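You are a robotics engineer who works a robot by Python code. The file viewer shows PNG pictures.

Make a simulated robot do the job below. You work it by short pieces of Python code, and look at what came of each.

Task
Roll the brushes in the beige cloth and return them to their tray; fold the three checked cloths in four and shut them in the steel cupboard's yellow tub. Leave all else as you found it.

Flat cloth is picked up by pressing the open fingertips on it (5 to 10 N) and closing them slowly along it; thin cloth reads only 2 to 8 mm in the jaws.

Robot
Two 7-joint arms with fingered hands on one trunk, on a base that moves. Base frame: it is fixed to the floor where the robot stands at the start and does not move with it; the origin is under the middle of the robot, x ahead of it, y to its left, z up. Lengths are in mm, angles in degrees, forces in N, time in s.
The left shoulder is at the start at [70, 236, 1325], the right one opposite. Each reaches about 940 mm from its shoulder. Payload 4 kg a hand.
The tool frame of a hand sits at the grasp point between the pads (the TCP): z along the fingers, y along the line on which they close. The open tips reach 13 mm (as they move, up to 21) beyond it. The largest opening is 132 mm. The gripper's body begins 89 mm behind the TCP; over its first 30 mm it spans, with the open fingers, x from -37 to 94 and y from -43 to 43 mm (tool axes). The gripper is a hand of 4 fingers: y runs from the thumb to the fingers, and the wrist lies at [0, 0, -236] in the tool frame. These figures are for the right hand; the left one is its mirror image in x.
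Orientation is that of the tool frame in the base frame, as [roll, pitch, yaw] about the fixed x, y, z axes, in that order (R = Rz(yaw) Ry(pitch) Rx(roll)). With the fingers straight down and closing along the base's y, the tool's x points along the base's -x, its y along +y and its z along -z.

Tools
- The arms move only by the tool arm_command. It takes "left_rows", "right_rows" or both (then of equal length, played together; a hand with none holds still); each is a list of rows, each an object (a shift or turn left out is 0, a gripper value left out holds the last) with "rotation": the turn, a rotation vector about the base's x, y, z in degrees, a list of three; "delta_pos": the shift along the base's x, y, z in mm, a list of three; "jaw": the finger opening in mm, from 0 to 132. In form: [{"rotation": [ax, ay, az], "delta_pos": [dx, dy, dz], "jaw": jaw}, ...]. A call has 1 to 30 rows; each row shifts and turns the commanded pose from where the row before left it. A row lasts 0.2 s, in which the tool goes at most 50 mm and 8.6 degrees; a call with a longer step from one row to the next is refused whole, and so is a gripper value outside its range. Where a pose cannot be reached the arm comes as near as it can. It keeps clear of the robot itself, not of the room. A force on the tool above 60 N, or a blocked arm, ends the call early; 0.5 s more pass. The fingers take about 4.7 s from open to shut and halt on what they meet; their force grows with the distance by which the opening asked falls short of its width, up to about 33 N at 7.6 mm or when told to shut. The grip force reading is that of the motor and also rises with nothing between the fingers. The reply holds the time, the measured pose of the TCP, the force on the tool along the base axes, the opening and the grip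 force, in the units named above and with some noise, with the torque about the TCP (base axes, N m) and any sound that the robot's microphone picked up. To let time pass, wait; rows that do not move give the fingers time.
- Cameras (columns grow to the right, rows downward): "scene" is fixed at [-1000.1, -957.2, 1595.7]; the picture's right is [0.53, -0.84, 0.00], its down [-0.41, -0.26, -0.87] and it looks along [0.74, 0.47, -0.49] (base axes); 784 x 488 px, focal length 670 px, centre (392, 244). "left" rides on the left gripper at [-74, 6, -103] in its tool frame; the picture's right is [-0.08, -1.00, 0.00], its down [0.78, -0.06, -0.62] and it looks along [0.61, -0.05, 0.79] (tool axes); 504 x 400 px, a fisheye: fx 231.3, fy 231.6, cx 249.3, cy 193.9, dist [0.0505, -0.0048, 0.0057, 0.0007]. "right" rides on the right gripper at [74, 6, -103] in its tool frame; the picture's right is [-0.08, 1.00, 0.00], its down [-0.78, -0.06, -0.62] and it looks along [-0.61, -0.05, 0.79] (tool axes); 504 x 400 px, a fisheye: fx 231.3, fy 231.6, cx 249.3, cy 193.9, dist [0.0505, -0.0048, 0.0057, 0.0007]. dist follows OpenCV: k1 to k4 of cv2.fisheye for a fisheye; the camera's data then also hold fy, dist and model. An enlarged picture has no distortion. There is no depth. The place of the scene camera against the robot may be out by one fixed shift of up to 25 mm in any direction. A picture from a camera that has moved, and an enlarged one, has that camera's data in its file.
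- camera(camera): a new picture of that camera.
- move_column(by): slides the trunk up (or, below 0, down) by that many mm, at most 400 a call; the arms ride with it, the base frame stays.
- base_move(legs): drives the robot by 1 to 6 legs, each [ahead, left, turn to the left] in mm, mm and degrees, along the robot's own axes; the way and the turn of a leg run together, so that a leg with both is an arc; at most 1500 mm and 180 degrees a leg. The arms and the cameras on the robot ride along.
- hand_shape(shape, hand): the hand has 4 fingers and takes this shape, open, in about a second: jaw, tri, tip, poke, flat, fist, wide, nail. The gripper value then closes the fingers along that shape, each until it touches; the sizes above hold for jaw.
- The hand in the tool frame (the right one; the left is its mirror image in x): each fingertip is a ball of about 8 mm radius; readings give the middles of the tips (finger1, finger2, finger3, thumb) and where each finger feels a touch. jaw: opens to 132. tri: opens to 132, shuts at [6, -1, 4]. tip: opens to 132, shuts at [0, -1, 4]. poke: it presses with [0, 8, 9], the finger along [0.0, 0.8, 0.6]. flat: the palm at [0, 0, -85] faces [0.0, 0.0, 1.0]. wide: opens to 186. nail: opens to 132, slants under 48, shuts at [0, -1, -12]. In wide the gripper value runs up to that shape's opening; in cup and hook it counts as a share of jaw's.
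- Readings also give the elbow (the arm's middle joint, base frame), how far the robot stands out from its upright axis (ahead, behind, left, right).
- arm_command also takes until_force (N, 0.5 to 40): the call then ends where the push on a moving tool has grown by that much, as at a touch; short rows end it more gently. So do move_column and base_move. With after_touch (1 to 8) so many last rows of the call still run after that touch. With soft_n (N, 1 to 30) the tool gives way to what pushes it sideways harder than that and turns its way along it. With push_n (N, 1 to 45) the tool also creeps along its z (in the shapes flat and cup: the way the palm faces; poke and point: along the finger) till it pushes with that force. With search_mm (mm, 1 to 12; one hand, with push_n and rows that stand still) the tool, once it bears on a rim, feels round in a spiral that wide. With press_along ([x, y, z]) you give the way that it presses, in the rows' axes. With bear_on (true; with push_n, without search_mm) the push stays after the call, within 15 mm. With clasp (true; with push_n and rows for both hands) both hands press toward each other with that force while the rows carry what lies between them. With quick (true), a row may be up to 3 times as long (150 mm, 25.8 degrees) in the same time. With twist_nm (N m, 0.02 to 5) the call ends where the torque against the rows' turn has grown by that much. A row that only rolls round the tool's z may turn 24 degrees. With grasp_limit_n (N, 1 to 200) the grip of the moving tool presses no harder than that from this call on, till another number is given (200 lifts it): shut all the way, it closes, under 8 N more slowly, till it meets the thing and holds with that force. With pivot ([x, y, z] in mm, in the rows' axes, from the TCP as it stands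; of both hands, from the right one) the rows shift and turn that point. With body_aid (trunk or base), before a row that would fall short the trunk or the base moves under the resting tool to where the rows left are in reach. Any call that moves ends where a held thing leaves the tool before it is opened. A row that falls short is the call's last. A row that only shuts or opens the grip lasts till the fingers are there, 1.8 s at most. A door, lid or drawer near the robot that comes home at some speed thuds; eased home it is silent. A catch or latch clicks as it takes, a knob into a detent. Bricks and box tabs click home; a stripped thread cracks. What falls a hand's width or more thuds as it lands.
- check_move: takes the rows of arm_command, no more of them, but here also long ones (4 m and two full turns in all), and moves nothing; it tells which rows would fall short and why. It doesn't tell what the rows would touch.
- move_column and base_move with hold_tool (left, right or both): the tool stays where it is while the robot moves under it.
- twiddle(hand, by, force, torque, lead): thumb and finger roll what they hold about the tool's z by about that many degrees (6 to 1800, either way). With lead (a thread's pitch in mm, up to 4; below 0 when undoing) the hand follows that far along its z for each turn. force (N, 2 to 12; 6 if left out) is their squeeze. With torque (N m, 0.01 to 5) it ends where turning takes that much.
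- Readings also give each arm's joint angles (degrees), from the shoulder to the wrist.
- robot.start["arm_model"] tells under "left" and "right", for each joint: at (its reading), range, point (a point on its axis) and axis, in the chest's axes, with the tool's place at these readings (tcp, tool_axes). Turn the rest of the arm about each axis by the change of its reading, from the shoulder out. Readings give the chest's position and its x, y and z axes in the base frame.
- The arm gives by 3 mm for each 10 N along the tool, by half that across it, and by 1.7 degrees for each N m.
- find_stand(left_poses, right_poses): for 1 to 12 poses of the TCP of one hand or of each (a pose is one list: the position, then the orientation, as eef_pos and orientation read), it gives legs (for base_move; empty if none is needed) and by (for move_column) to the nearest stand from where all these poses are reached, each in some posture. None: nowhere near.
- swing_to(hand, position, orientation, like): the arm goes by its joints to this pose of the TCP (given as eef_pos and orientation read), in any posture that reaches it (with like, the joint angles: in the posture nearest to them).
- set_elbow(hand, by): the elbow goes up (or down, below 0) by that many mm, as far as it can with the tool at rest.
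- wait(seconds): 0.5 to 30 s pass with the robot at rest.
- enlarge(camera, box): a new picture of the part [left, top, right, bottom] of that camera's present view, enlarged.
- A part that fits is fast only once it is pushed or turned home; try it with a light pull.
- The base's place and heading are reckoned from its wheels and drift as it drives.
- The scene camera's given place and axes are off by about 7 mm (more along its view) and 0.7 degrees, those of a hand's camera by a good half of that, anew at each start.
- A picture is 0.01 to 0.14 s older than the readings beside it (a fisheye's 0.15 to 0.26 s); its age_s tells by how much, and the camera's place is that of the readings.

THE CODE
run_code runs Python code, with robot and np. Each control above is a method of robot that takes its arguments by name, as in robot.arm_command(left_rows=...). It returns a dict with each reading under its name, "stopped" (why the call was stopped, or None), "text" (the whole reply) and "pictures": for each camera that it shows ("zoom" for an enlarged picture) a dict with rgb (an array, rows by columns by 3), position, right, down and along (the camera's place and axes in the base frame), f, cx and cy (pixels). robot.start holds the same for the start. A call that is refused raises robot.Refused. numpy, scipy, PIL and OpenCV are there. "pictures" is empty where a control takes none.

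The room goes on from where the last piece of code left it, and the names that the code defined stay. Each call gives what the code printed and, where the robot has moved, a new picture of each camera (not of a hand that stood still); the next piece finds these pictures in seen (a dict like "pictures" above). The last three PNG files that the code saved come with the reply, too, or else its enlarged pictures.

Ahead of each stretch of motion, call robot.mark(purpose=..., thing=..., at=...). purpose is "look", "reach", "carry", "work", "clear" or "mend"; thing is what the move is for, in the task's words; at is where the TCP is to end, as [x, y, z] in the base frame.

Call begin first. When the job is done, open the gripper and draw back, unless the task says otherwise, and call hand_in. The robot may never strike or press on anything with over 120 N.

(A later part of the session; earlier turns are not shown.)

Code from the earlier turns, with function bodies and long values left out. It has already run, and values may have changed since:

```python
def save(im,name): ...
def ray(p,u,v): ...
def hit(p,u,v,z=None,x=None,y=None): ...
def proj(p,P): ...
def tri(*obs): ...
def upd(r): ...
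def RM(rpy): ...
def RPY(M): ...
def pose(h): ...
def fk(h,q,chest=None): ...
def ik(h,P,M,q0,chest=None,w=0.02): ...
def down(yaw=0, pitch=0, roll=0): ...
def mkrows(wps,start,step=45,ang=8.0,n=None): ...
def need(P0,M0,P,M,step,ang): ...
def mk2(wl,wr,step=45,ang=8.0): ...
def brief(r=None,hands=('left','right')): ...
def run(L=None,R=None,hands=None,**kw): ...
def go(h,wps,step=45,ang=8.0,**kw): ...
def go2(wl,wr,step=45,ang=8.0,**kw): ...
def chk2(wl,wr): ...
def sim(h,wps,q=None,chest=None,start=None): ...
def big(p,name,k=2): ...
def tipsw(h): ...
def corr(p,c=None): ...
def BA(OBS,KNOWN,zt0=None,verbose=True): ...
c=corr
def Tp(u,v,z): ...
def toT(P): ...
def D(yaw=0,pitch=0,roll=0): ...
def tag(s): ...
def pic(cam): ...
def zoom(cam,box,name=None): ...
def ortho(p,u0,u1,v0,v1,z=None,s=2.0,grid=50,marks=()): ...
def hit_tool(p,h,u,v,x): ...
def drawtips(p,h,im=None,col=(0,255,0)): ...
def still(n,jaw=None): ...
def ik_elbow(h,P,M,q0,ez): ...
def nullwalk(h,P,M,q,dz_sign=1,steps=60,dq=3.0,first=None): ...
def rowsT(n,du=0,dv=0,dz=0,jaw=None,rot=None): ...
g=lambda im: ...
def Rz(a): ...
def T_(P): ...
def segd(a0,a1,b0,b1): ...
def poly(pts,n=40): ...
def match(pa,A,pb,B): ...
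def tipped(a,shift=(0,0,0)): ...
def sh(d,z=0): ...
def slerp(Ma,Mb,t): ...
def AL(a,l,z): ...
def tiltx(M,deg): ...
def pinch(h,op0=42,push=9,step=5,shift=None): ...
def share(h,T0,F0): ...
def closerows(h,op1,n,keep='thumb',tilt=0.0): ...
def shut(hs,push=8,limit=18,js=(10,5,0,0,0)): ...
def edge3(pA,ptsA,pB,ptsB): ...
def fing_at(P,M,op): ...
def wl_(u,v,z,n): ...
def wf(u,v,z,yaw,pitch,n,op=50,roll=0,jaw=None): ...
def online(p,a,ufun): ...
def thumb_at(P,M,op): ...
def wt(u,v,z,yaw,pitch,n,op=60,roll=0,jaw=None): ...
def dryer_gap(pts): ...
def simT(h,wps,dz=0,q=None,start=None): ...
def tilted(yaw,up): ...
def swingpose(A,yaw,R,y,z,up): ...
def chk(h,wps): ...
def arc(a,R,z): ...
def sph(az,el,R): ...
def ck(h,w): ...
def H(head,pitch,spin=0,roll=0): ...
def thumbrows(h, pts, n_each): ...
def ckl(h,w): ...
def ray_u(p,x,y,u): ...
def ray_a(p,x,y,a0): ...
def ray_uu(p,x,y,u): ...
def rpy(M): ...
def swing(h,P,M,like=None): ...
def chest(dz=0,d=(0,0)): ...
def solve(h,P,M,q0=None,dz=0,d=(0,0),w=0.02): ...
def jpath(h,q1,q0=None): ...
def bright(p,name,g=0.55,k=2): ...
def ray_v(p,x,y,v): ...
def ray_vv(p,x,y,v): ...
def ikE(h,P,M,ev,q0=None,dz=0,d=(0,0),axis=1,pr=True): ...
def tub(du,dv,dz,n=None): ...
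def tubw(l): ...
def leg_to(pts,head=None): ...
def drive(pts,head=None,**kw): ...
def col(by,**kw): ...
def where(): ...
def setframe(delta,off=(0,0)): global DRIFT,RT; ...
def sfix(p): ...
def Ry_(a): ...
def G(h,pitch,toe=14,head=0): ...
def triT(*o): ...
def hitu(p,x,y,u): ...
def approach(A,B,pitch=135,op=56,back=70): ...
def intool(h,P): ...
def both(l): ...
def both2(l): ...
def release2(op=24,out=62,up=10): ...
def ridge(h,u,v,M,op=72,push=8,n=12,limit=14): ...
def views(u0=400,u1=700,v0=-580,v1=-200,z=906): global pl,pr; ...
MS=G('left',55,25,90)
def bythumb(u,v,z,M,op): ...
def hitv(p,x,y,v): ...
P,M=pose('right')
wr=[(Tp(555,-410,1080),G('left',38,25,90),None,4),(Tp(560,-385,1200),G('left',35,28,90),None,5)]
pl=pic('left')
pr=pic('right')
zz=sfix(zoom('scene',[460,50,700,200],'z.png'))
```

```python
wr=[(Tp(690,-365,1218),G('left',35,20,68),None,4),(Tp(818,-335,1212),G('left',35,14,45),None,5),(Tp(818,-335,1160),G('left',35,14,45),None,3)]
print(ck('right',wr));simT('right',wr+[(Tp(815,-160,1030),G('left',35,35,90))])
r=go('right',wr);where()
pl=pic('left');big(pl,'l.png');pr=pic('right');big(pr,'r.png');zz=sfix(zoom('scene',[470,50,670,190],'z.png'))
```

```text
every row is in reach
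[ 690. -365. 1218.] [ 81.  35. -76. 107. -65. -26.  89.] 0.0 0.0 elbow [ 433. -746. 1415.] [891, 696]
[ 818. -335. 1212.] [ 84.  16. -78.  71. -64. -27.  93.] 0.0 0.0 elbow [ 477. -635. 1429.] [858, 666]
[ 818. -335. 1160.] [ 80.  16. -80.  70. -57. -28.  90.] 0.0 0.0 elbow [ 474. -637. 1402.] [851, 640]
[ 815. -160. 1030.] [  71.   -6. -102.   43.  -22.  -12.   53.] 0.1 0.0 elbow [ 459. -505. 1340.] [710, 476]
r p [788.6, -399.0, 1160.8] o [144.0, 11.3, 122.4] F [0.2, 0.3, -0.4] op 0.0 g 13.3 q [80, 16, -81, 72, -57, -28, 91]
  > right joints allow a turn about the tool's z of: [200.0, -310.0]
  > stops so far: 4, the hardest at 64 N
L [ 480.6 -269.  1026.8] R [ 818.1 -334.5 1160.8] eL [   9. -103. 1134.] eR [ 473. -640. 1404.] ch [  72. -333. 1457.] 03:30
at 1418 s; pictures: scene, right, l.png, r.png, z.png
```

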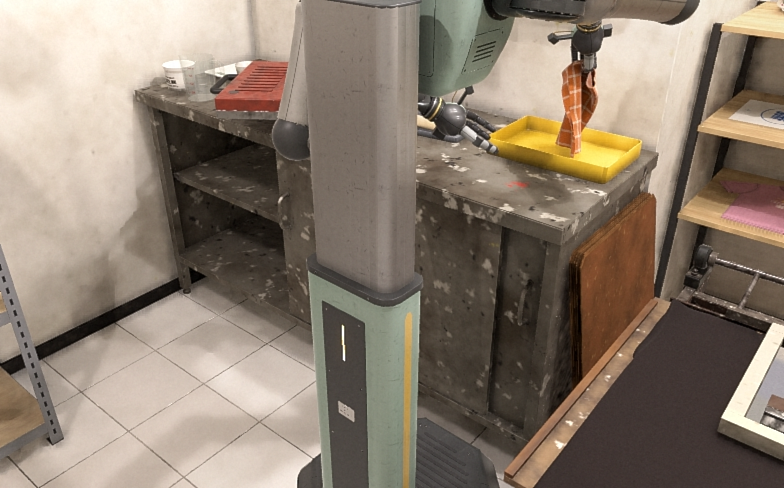

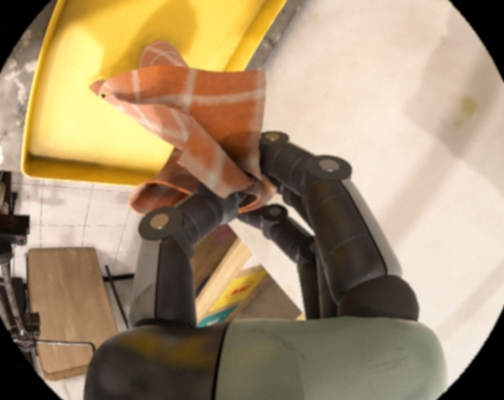

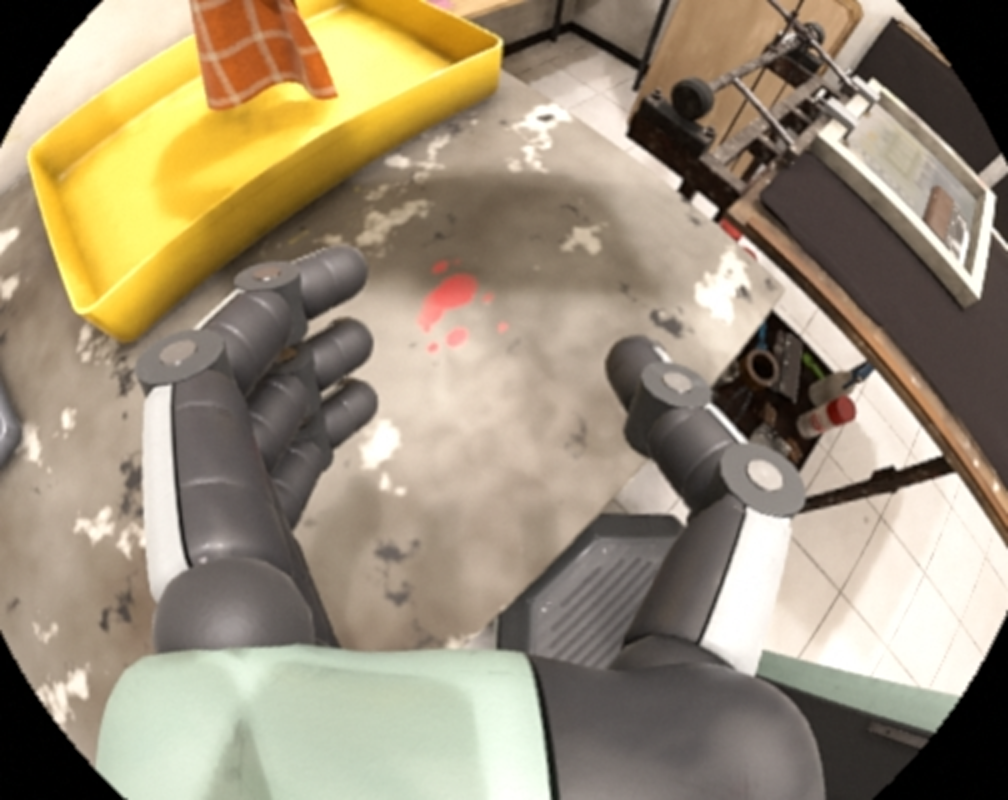

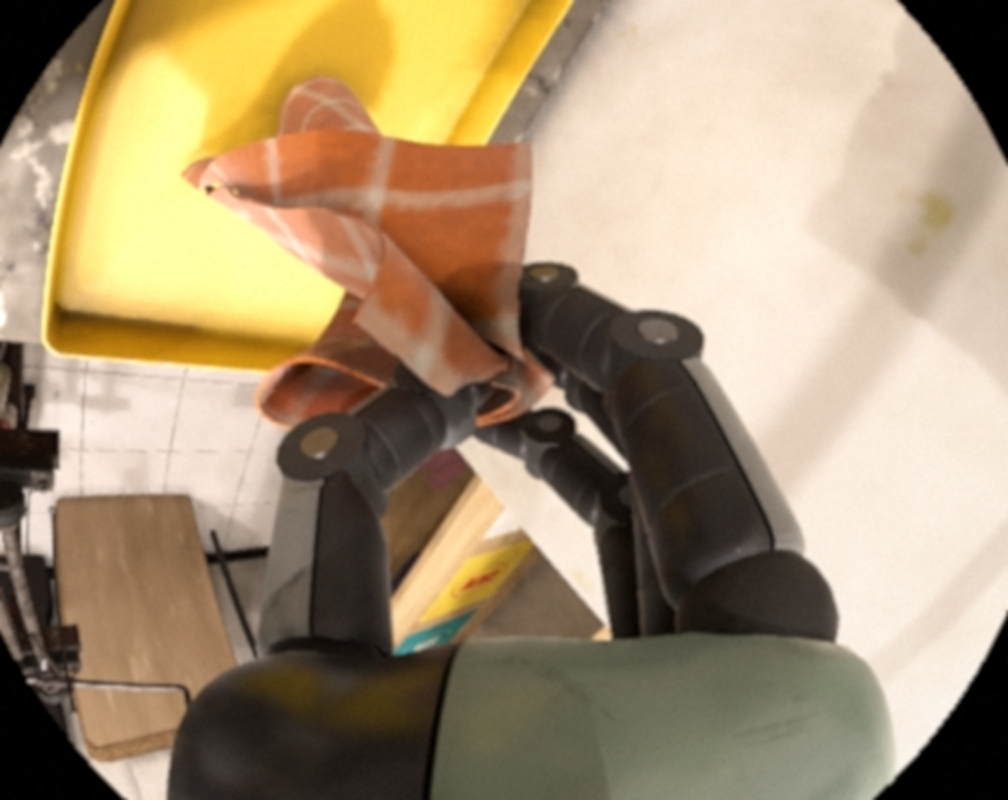

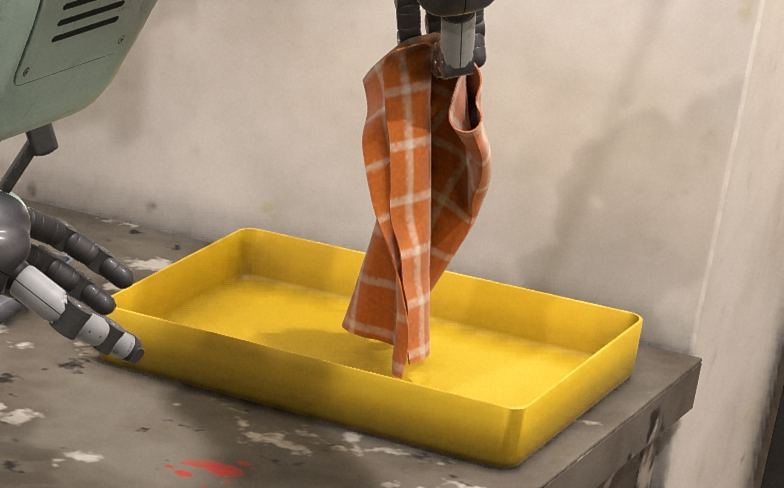

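```python
robot.mark(purpose='work',thing='orange checked cloth',at=[float(x) for x in Tp(815,-265,945)])
wr=[(Tp(818,-325,1135),G('left',38,24,55),None,3),(Tp(817,-285,1100),G('left',40,27,66),None,3),(Tp(816,-230,1055),G('left',40,27,80),None,4),(Tp(815,-172,1020),G('left',40,27,90),None,4)]
print(ck('right',wr))
r=go('right',wr);where()
pl=pic('left');big(pl,'l.png');pr=pic('right');big(pr,'r.png');zz=sfix(zoom('scene',[470,80,650,190],'z.png'))
```

```text
every row is in reach
r p [798.5, -236.2, 1019.0] o [137.1, 20.4, 157.2] F [0.2, 0.3, 0.1] op 0.0 g 12.7 q [70, -5, -99, 37, -24, 2, 50]
  > right joints allow a turn about the tool's z of: [200.0, -270.0]
  > stops so far: 4, the hardest at 64 N
L [ 480.5 -268.5 1026.7] R [ 814.9 -171.4 1019. ] eL [   9. -102. 1133.] eR [ 457. -510. 1336.] ch [  72. -332. 1456.] 03:31
at 1422 s; pictures: scene, right, l.png, r.png, z.png
```

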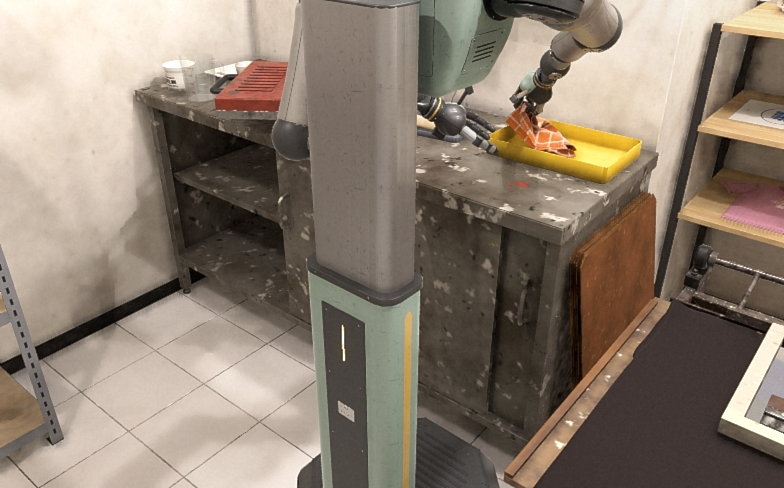

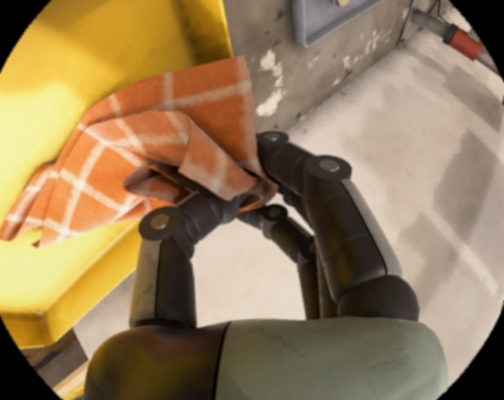

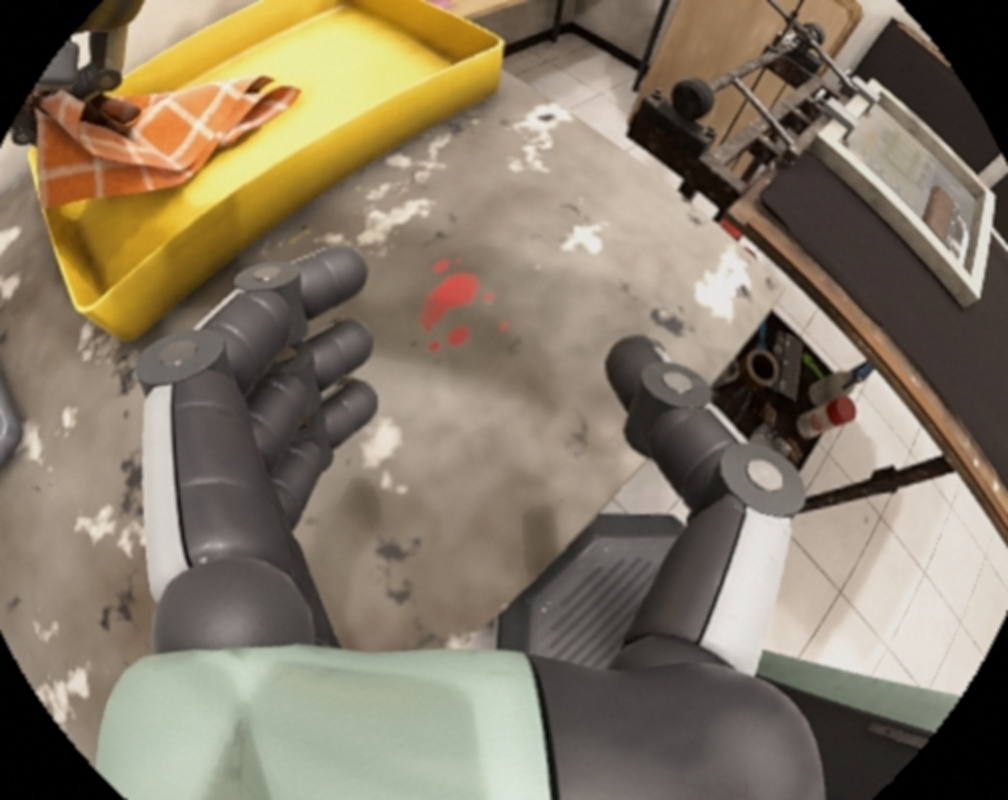

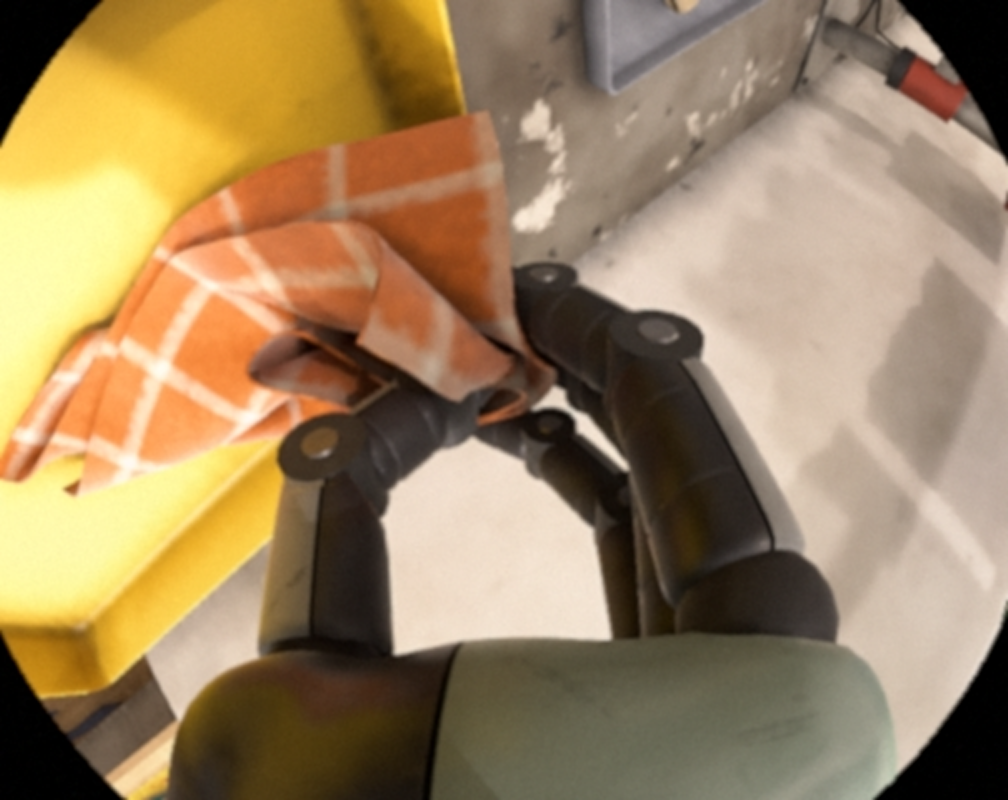

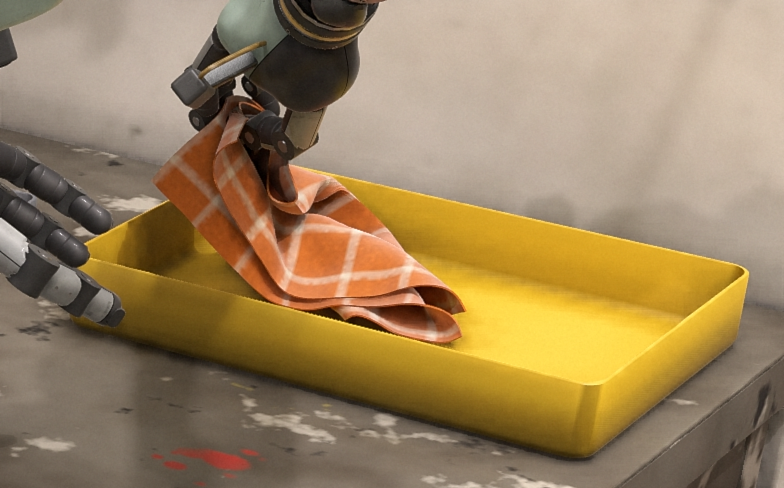

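```python
robot.mark(purpose='mend',thing='orange checked cloth',at=[float(x) for x in Tp(600,-400,1275)])
wr=[(Tp(815,-240,1110),G('left',38,27,85),None,4),(Tp(800,-300,1230),G('left',36,27,75),None,4),(Tp(600,-400,1275),G('left',36,27,55),None,7)]
wl=[(Tp(475,-260,1030),H(-45,62,0),64),(Tp(470,-245,1035),H(-45,70,0),60),(Tp(470,-220,1045),H(-48,88,0),56)]
r=chk2(wl,wr);simT('right',wr)
if 'short' not in r['text']:
    r=go2(wl,wr);where();upd(robot.wait(seconds=1))
    pl=pic('left');big(pl,'l.png');pr=pic('right');big(pr,'r.png');zz=sfix(zoom('scene',[450,10,690,160],'z.png'))
```

```text
every row is in reach
left fingertips at the last pose, as now bent (base frame): [[488.0, -238.0, 1067.0], [488.0, -237.0, 1044.0], [488.0, -236.0, 1021.0], [419.0, -289.0, 1044.0]]
right fingertips at the last pose, as now bent (base frame): [[552.0, -435.0, 1262.0], [576.0, -442.0, 1276.0], [576.0, -470.0, 1279.0], [565.0, -452.0, 1270.0]]
[ 815. -240. 1110.] [ 79.  11. -94.  64. -33.  -9.  59.] 0.0 0.0 elbow [ 476. -608. 1386.] [822, 589]
[ 800. -300. 1230.] [ 89.  21. -87.  81. -51. -19.  76.] 0.0 0.0 elbow [ 472. -664. 1451.] [877, 664]
[ 600. -400. 1275.] [105.  32. -92. 132. -82. -31. 143.] 0.1 0.0 elbow [ 436. -729. 1535.] [889, 706]
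l p [451.2, -258.8, 1044.1] o [174.6, 87.9, 122.1] F [-0.1, 0.2, -0.5] op 56.0 g 0.1 q [-29, 3, 18, 110, -63, 11, 88]
r p [566.0, -447.3, 1276.7] o [140.7, 21.5, 123.8] F [0.4, 0.8, -0.3] op 0.0 g 13.1 q [111, 32, -98, 133, -77, -29, 144]
  > left joints allow a turn about the tool's z of: [280.0, -80.0]
  > right joints allow a turn about the tool's z of: [30.0, -320.0]
  > stops so far: 4, the hardest at 64 N
L [ 470.5 -221.8 1044.1] R [ 600.  -400.5 1276.7] eL [  -2.  -70. 1139.] eR [ 427. -728. 1563.] ch [  71. -333. 1456.] 03:33
at 1429 s; pictures: scene, right, left, l.png, r.png, z.png
```

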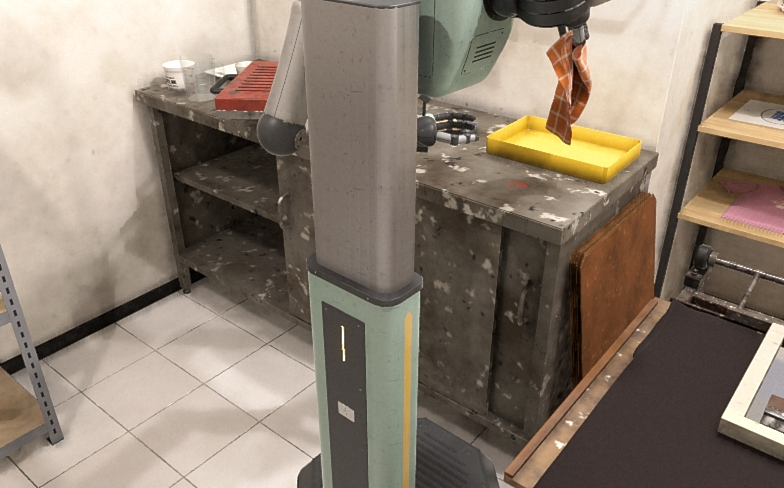

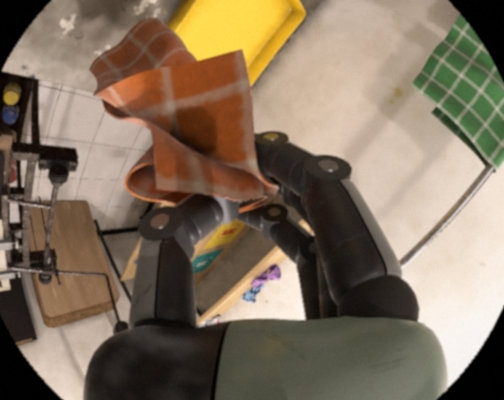

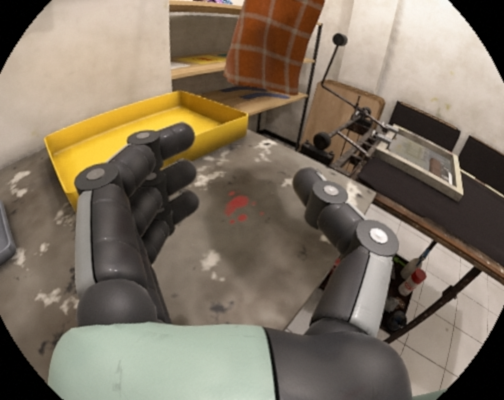

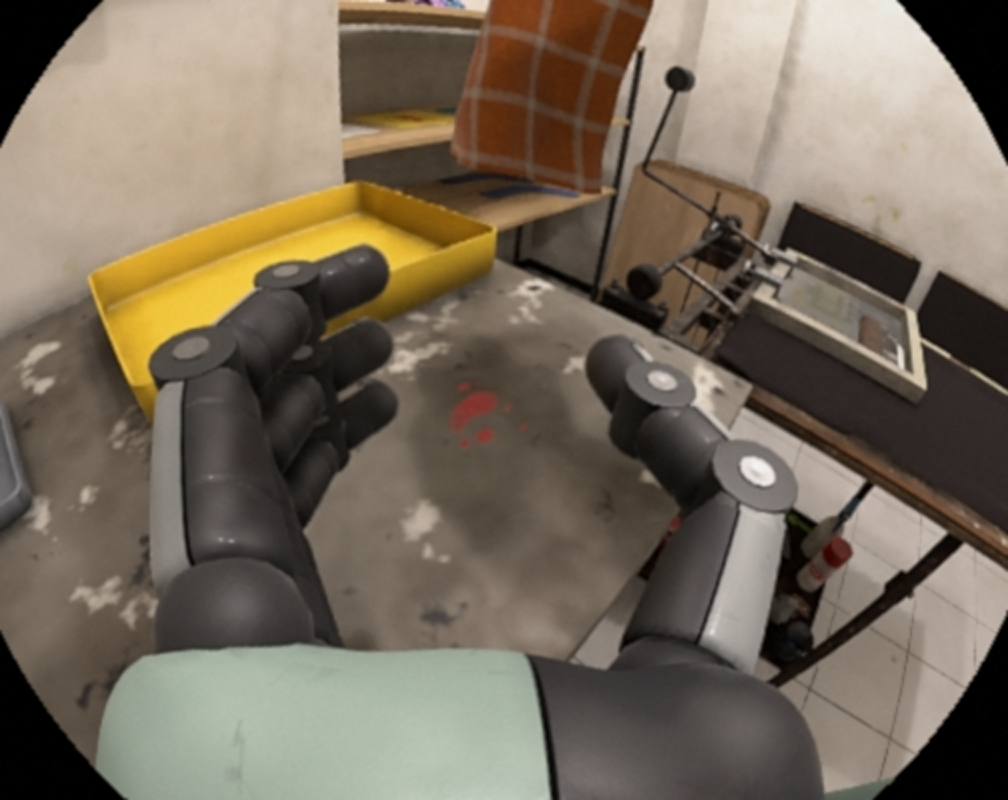

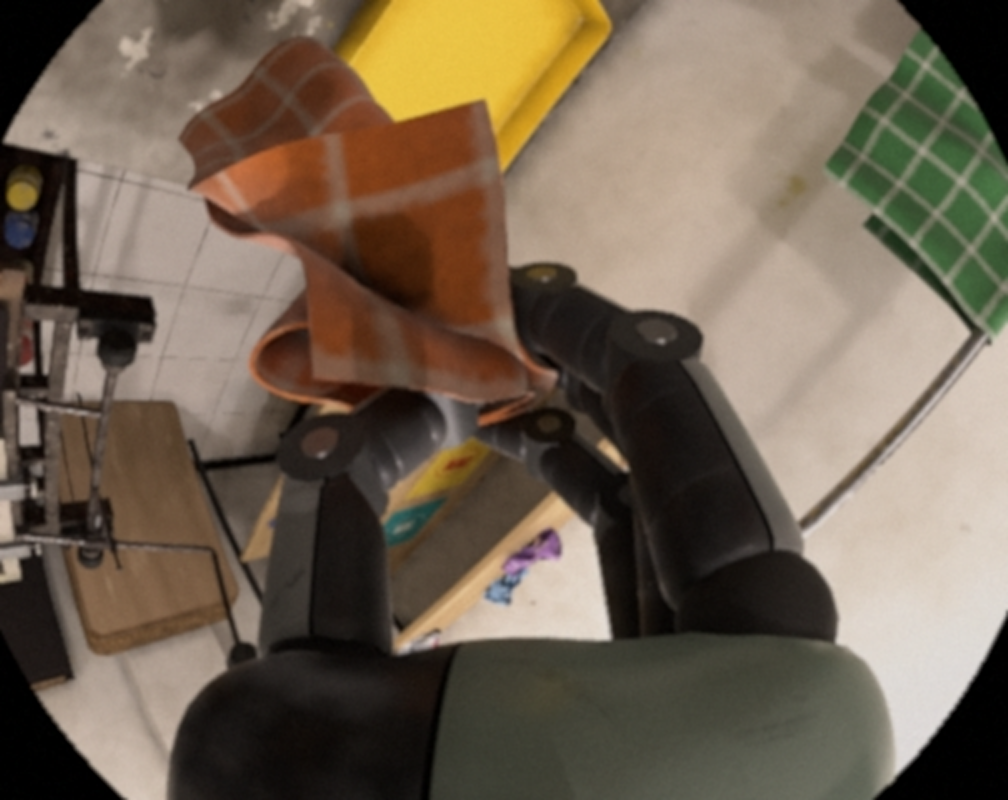

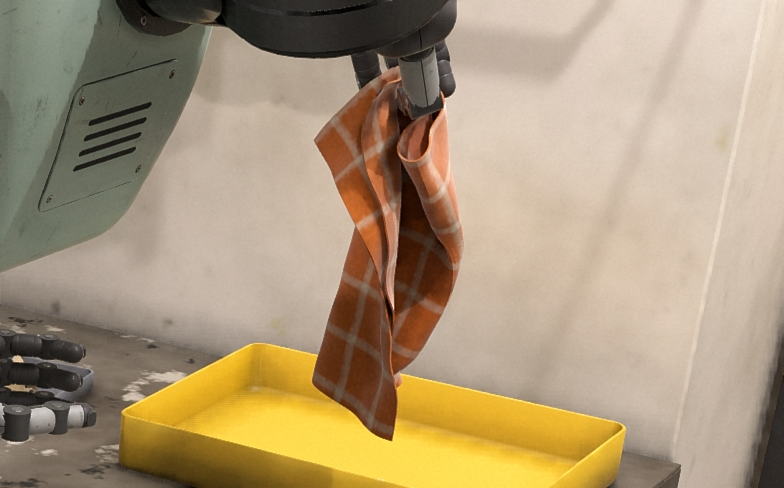

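```python
zl=zoom('left',[210,10,330,130],'zl.png');z2=sfix(zoom('scene',[535,100,605,155],'z.png'));zr=zoom('right',[70,0,210,140],'zr.png')
print('corner',triT((c(pl),299,96),(c(zz),392,440)),triT((c(pl),299,96),(c(pr),90,69)))
print('belly',triT((c(pl),265,91),(c(zz),313,384)),triT((c(pl),240,85),(c(pr),150,18)))
```

```text
corner (array([ 573.2, -448.2, 1030.6]), [1.0, 1.0]) (array([ 572.3, -442.1, 1031.5]), [2.5, 2.5])
belly (array([ 582.7, -374.7, 1049.9]), [5.5, 5.5]) (array([ 604.5, -355.1, 1049.3]), [0.8, 0.8])
at 1429 s; pictures: zl.png, z.png, zr.png
```

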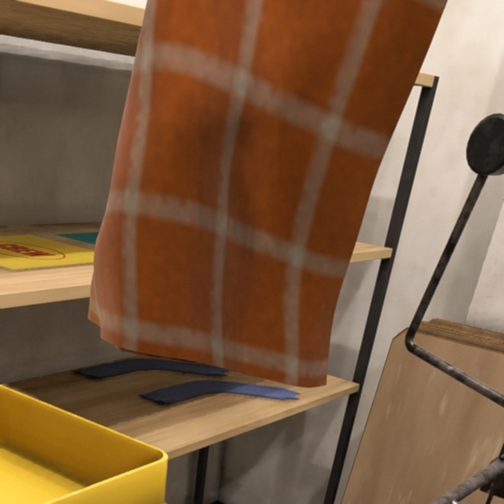

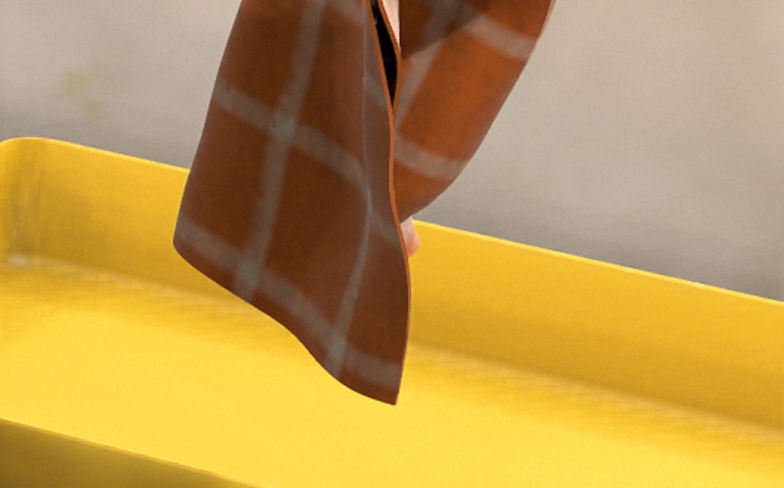

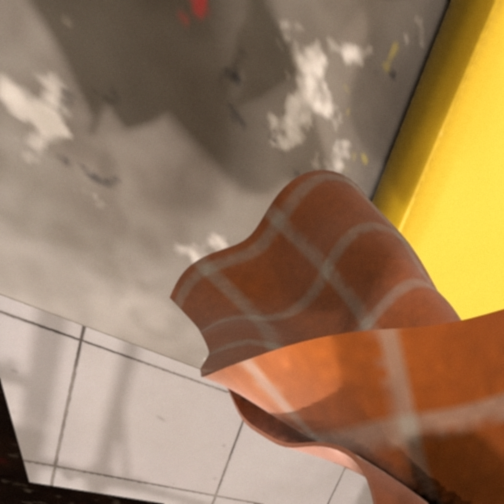

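```python
for tgt in [(720,-280,1290,0,36),(760,-300,1280,-10,30),(700,-300,1290,10,25)]:
    w=[(Tp(*tgt[:3]),G('left',tgt[4],27,tgt[3]))];print(ck('right',w));simT('right',w)
ML1=G('left',175,68,110);print(toT(ML1[:,2]*100),toT(ML1[:,1]*100),toT(ML1[:,0]*100))
w=[(Tp(500,-270,1070),H(-15,95,-90)),(Tp(590,-290,1060),ML1),(Tp(680,-270,1075),ML1)]
print(ckl('left',w));simT('left',w)
```

```text
right hand would fall short: row 4, 5, 6, 7 (row 4: joint 5, 7 at its end (1 is at the shoulder); short by 8.0 mm and 3.0 degrees; no clear posture reaches the last pose from here; it does with the base -71.0 mm ahead and 71.0 to the left; it does with the too
[ 720. -280. 1290.] [ 119.  -21. -122.   61.  -82.    6.  170.] 21.0 6.4 elbow [ 422. -421. 1593.] [788, 567]
right hand would fall short: row 8, 9 (row 8: joint 5 at its end (1 is at the shoulder); short by 20.0 mm and 7.0 degrees; no clear posture reaches the last pose from here; it does with the base 0.0 mm ahead and 200.0 to the left; it does with the tool turned 
[ 760. -300. 1280.] [ 116.  -21. -127.   52.  -82.   13.  170.] 33.9 8.9 elbow [ 430. -423. 1575.] [776, 591]
every row is in reach
[ 700. -300. 1290.] [ 122.  -21. -123.   65.  -82.   15.  163.] 1.6 0.4 elbow [ 414. -421. 1609.] [800, 572]
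[86.  34.8 37.3] [ 34.1 -93.6   8.7] [-38.   -5.2  92.4]
Traceback (most recent call last):
  File "code489", line 5, in <module>
    print(ckl('left',w));simT('left',w)
          ~~~^^^^^^^^^^
  File "code359", line 2, in ckl
    rows=mkrows(w if False else [(x[0],x[1],x[2]) for x in w],pose(h),120,30); r=robot.check_move(**{h+'_rows':rows}); return r['text'].split('\n')[0][:400]
                                            ~^^^
IndexError: tuple index out of range
at 1429 s; pictures: scene
```

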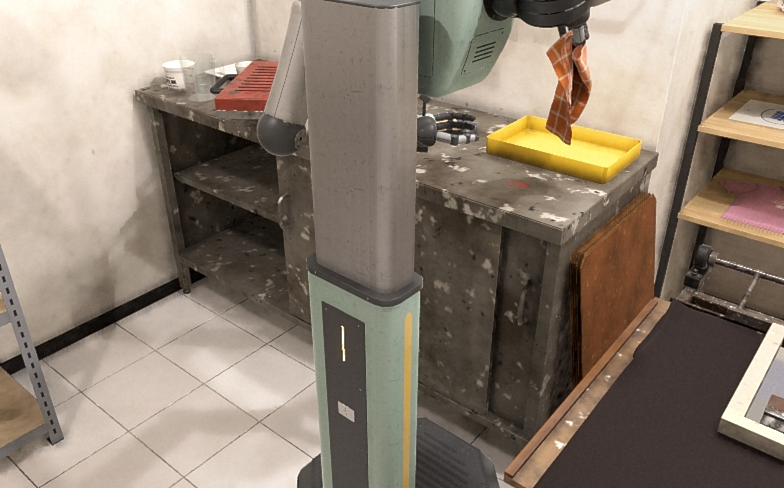

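```python
w=[(Tp(560,-420,1270),G('left',22,27,110),None),(Tp(520,-440,1270),G('left',10,27,170),None),(Tp(520,-430,1270),G('left',10,27,225),None),(Tp(560,-400,1280),G('left',15,27,275),None)]
print(ckl('right',w));simT('right',w)
ML1=G('left',175,66,25);print(toT(ML1[:,2]*100),toT(ML1[:,1]*100),toT(ML1[:,0]*100))
w2=[(Tp(480,-230,1060),H(-55,100,-90),50),(Tp(500,-270,1030),ML1,50),(Tp(545,-365,1065),ML1,50)]
print(ckl('left',w2));simT('left',w2)
```

```text
right hand would fall short: row 9 (row 9: joint 3, 5 at its end (1 is at the shoulder); short by 7.0 mm and 6.0 degrees; no clear posture reaches the last pose from here; it does with the base 100.0 mm ahead and 0.0 to the left; it does with the tool turned by [13.0, -2.0, -7.0] degrees about the base axes; with body_aid the robot looks for a place from which the rows are in reach)
[ 560. -420. 1270.] [107.  53. -95. 129. -58.   1.  64.] 0.0 0.0 elbow [ 357. -830. 1522.] [890, 792]
[ 520. -440. 1270.] [ 111.   51. -100.  118.  -62.   29.   -2.] 0.0 0.0 elbow [ 363. -820. 1540.] [890, 818]
[ 520. -430. 1270.] [ 119.   25. -117.   95.  -72.   54.  -65.] 0.0 0.0 elbow [ 427. -693. 1604.] [890, 768]
[ 560. -400. 1280.] [ 127.  -16. -145.   70.  -82.   74. -131.] 6.0 1.4 elbow [ 416. -457. 1633.] [840, 672]
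[ 41.8 -81.3  40.5] [-90.3 -42.1   8.7] [-10.   40.2  91. ]
every row is in reach
[ 480. -230. 1060.] [-23.  17.   5. 100. -54.  32.  -0.] 0.0 0.0 elbow [  38.    7. 1139.] [455, 228]
[ 500. -270. 1030.] [ -4.  27. -28.  77. -35.  60. -83.] 0.0 0.0 elbow [ 147.   46. 1138.] [346, 245]
[ 545. -365. 1065.] [  1.  17. -29.  78. -33.  48. -81.] 0.0 0.0 elbow [ 176.   -9. 1120.] [349, 288]
at 1429 s; pictures: scene
```

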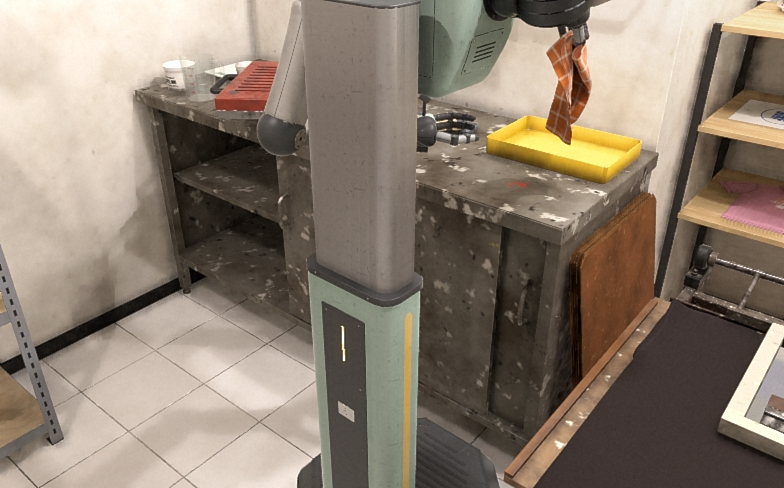

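```python
wr=[(Tp(560,-425,1275),G('left',22,27,110),None),(Tp(530,-445,1275),G('left',10,27,170),None),(Tp(525,-440,1280),G('left',7,27,215),None),(Tp(525,-435,1283),G('left',6,27,252),None)]
ML1=G('left',178,72,8)
wl=[(Tp(470,-210,1055),H(-55,92,-45),50),(Tp(475,-205,1060),H(-62,97,-90),50),(Tp(480,-210,1055),H(-72,103,-135),50),(Tp(490,-230,1040),ML1,50)]
r=chk2(wl,wr)
if 'short' not in r['text']:
    r=go2(wl,wr,ang=7);where();upd(robot.wait(seconds=1.5))
    pl=pic('left');big(pl,'l.png');pr=pic('right');big(pr,'r.png');zz=sfix(zoom('scene',[450,10,690,160],'z.png'))
```

```text
every row is in reach
left fingertips at the last pose, as now bent (base frame): [[435.0, -283.0, 1021.0], [435.0, -276.0, 1043.0], [435.0, -268.0, 1064.0], [508.0, -269.0, 1039.0]]
right fingertips at the last pose, as now bent (base frame): [[509.0, -479.0, 1269.0], [482.0, -484.0, 1276.0], [472.0, -461.0, 1290.0], [490.0, -470.0, 1279.0]]
l p [471.5, -268.7, 1040.6] o [7.1, -71.9, 86.8] F [-0.9, -0.4, -0.1] op 49.8 g 0.1 q [10, 39, -40, 73, -49, 67, -86]
r p [487.8, -475.8, 1281.9] o [173.1, 27.0, -25.8] F [0.4, -0.8, -1.0] op 0.0 g 13.5 q [128, 13, -129, 91, -70, 63, -94]
  > left joints allow a turn about the tool's z of: [170.0, -280.0]
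  > right joints allow a turn about the tool's z of: [270.0, -90.0]
  > stops so far: 4, the hardest at 64 N
L [ 491.5 -230.  1040.6] R [ 524.4 -435.1 1281.9] eL [ 215.  104. 1182.] eR [ 419. -628. 1650.] ch [  72. -332. 1456.] 03:37
at 1439 s; pictures: scene, right, left, l.png, r.png, z.png
```

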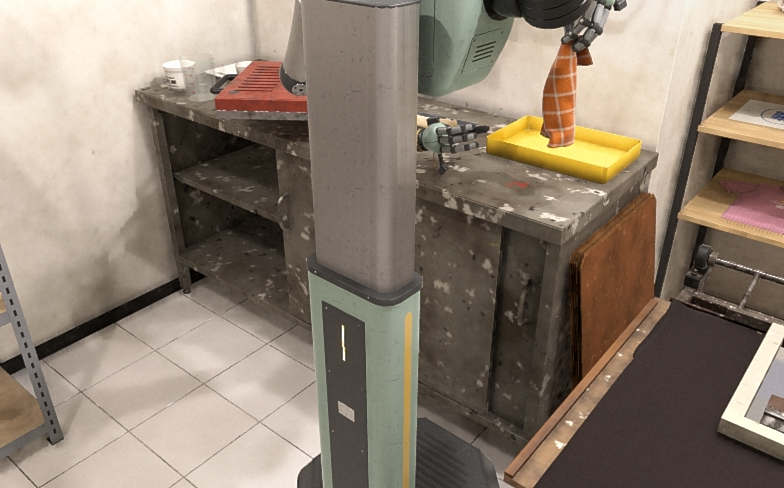

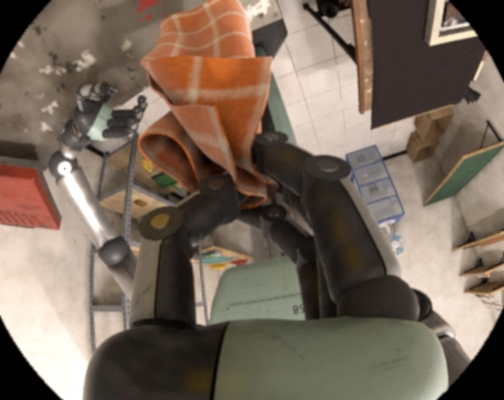

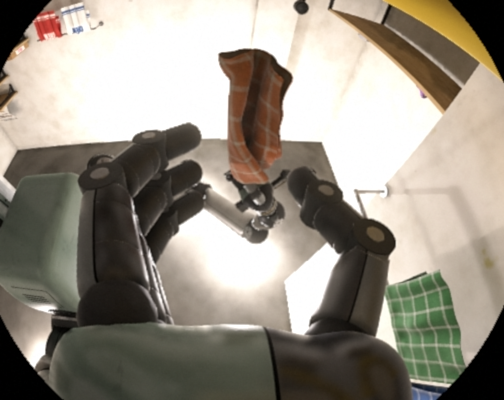

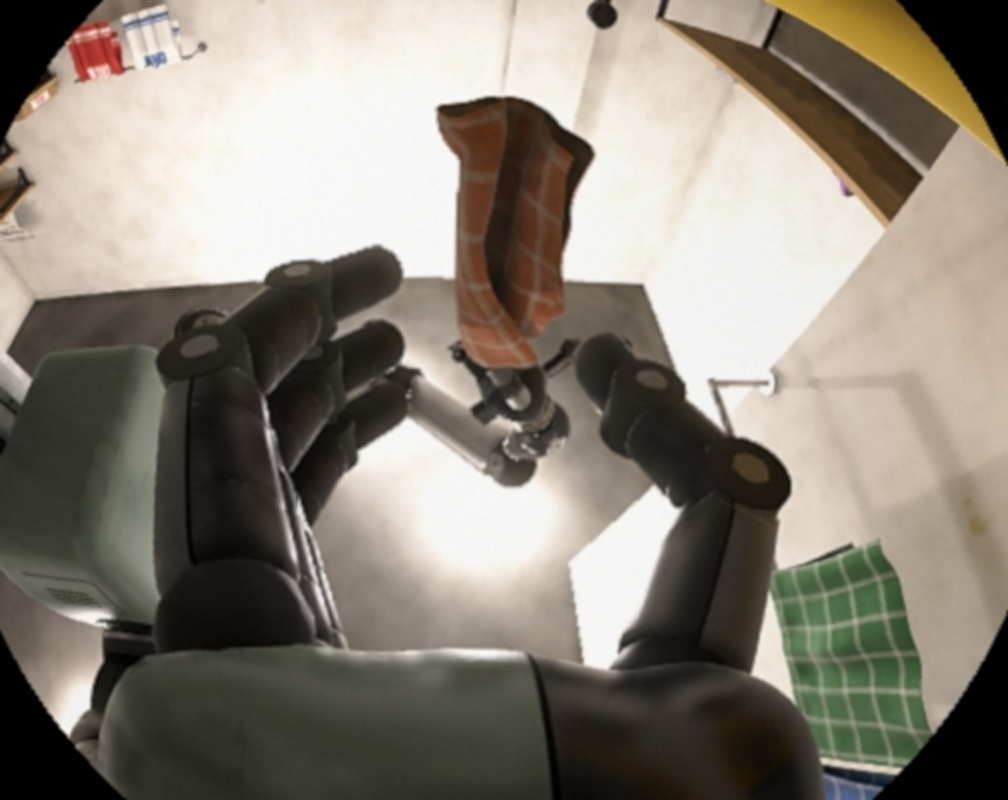

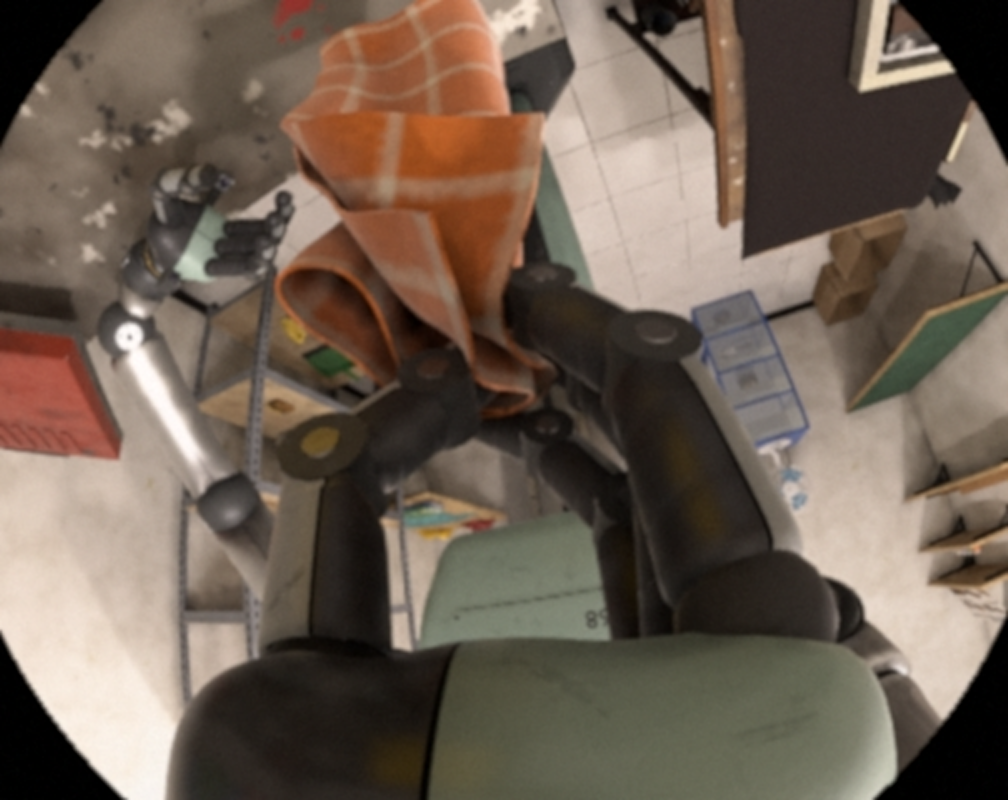

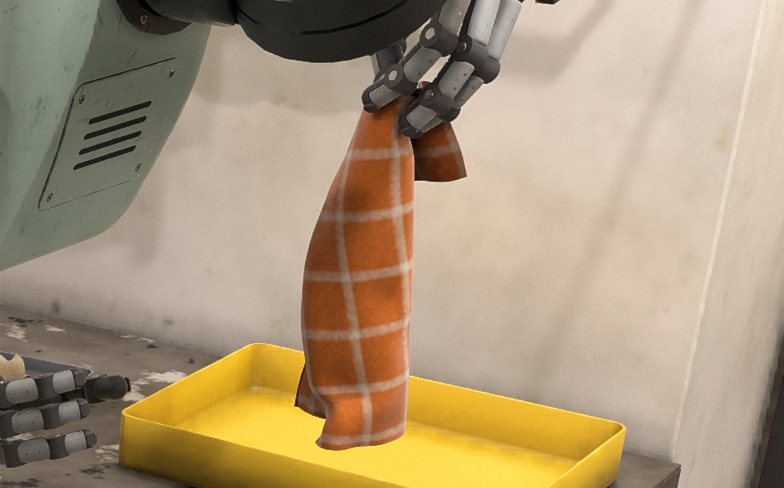

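```python
zl=zoom('left',[205,30,315,140],'zl.png');z2=sfix(zoom('scene',[520,105,600,155],'z.png'))
print('far wing',triT((c(pl),297,76.5),(c(zz),297,405)),triT((c(pl),297,76.5),(c(pr),162,23)))
print('near wing',triT((c(pl),219,53.5),(c(zz),316,442)))
print('belly',triT((c(pl),254,48),(c(zz),405,432)),triT((c(pl),262,50),(c(pr),222,0)))
```

```text
far wing (array([ 561.6, -373.8, 1047.6]), [3.0, 3.0]) (array([ 553.3, -364.4, 1046.1]), [5.0, 5.0])
near wing (array([ 482. , -431.4, 1054.2]), [1.2, 1.2])
belly (array([ 530.5, -474.8, 1059.7]), [2.9, 2.9]) (array([ 537.3, -442.9, 1052. ]), [1.5, 1.5])
at 1439 s; pictures: zl.png, z.png
```

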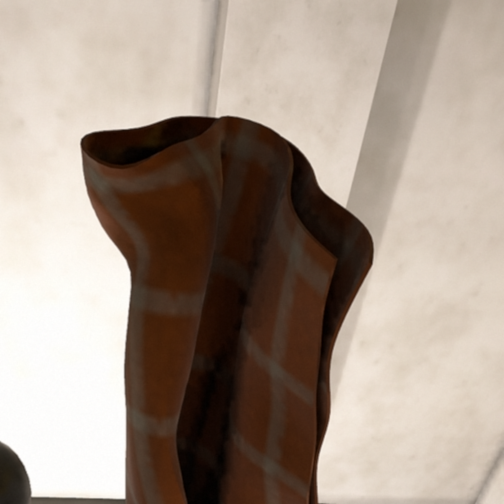

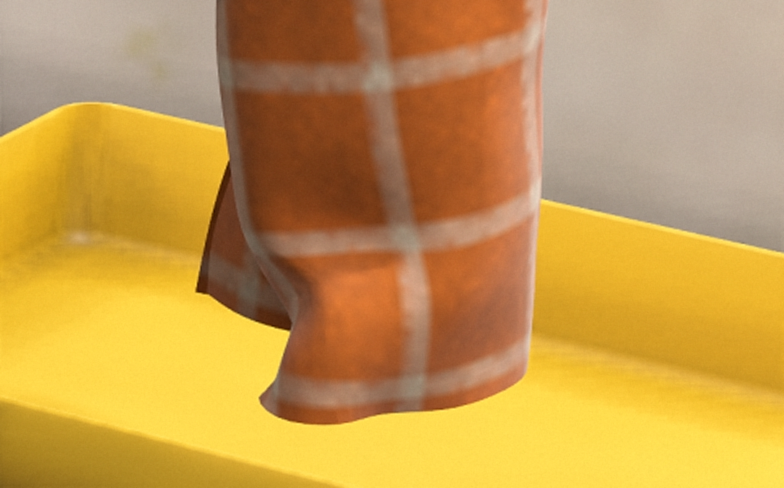

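```python
A_,e=tri((c(zl),372,262),(c(z2),197,292));C_,e2=tri((c(zl),336,258),(c(z2),207,292));print(T_(A_),e,T_(C_),e2)
def rayv(p,x,y,v): return hitv(p,x,y,v)
for v in(-365,-375): print(hitv(zl,372,262,v),hitv(zl,336,258,v),'up the hem',hitv(zl,330,370,v),hitv(zl,322,370,v))
print('bottom edge',hitv(zl,296,200,-400),hitv(zl,325,195,-400),hitv(zl,290,145,-435))
ML2=G('left',178,70,-3)
wl=[(Tp(548,-320,1052),ML2,46,4),(Tp(553,-360,1064),ML2,46,2)]
print(ck('left',wl));r=go('left',wl);where()
pl=pic('left');big(pl,'l.png');z2=sfix(zoom('scene',[500,90,620,165],'z.png'))
```

```text
[ 557.2 -372.9 1049.9] [5.3, 5.3] [ 549.3 -379.7 1053.3] [5.0, 5.0]
[ 555.6 -365.  1051.6] [ 545.5 -365.  1051.1] up the hem [ 552.3 -365.  1084.4] [ 549.9 -365.  1084.5]
[ 559.6 -375.  1057. ] [ 549.  -375.  1056.5] up the hem [ 556.2 -375.  1091.3] [ 553.6 -375.  1091.4]
bottom edge [ 541.6 -400.  1053.8] [ 549.8 -400.  1052. ] [ 546.  -435.  1054.2]
every row is in reach
l p [521.9, -403.4, 1064.2] o [6.5, -70.1, 76.3] F [-0.7, -0.6, -0.2] op 46.8 g 0.1 q [32, 23, -56, 56, -52, 69, -85]
  > left joints allow a turn about the tool's z of: [190.0, -290.0]
  > stops so far: 4, the hardest at 64 N
L [ 552.6 -360.2 1064.2] R [ 524.5 -436.  1282. ] eL [ 331.    8. 1185.] eR [ 419. -628. 1651.] ch [  73. -333. 1456.] 03:37
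at 1442 s; pictures: scene, left, l.png, z.png
```

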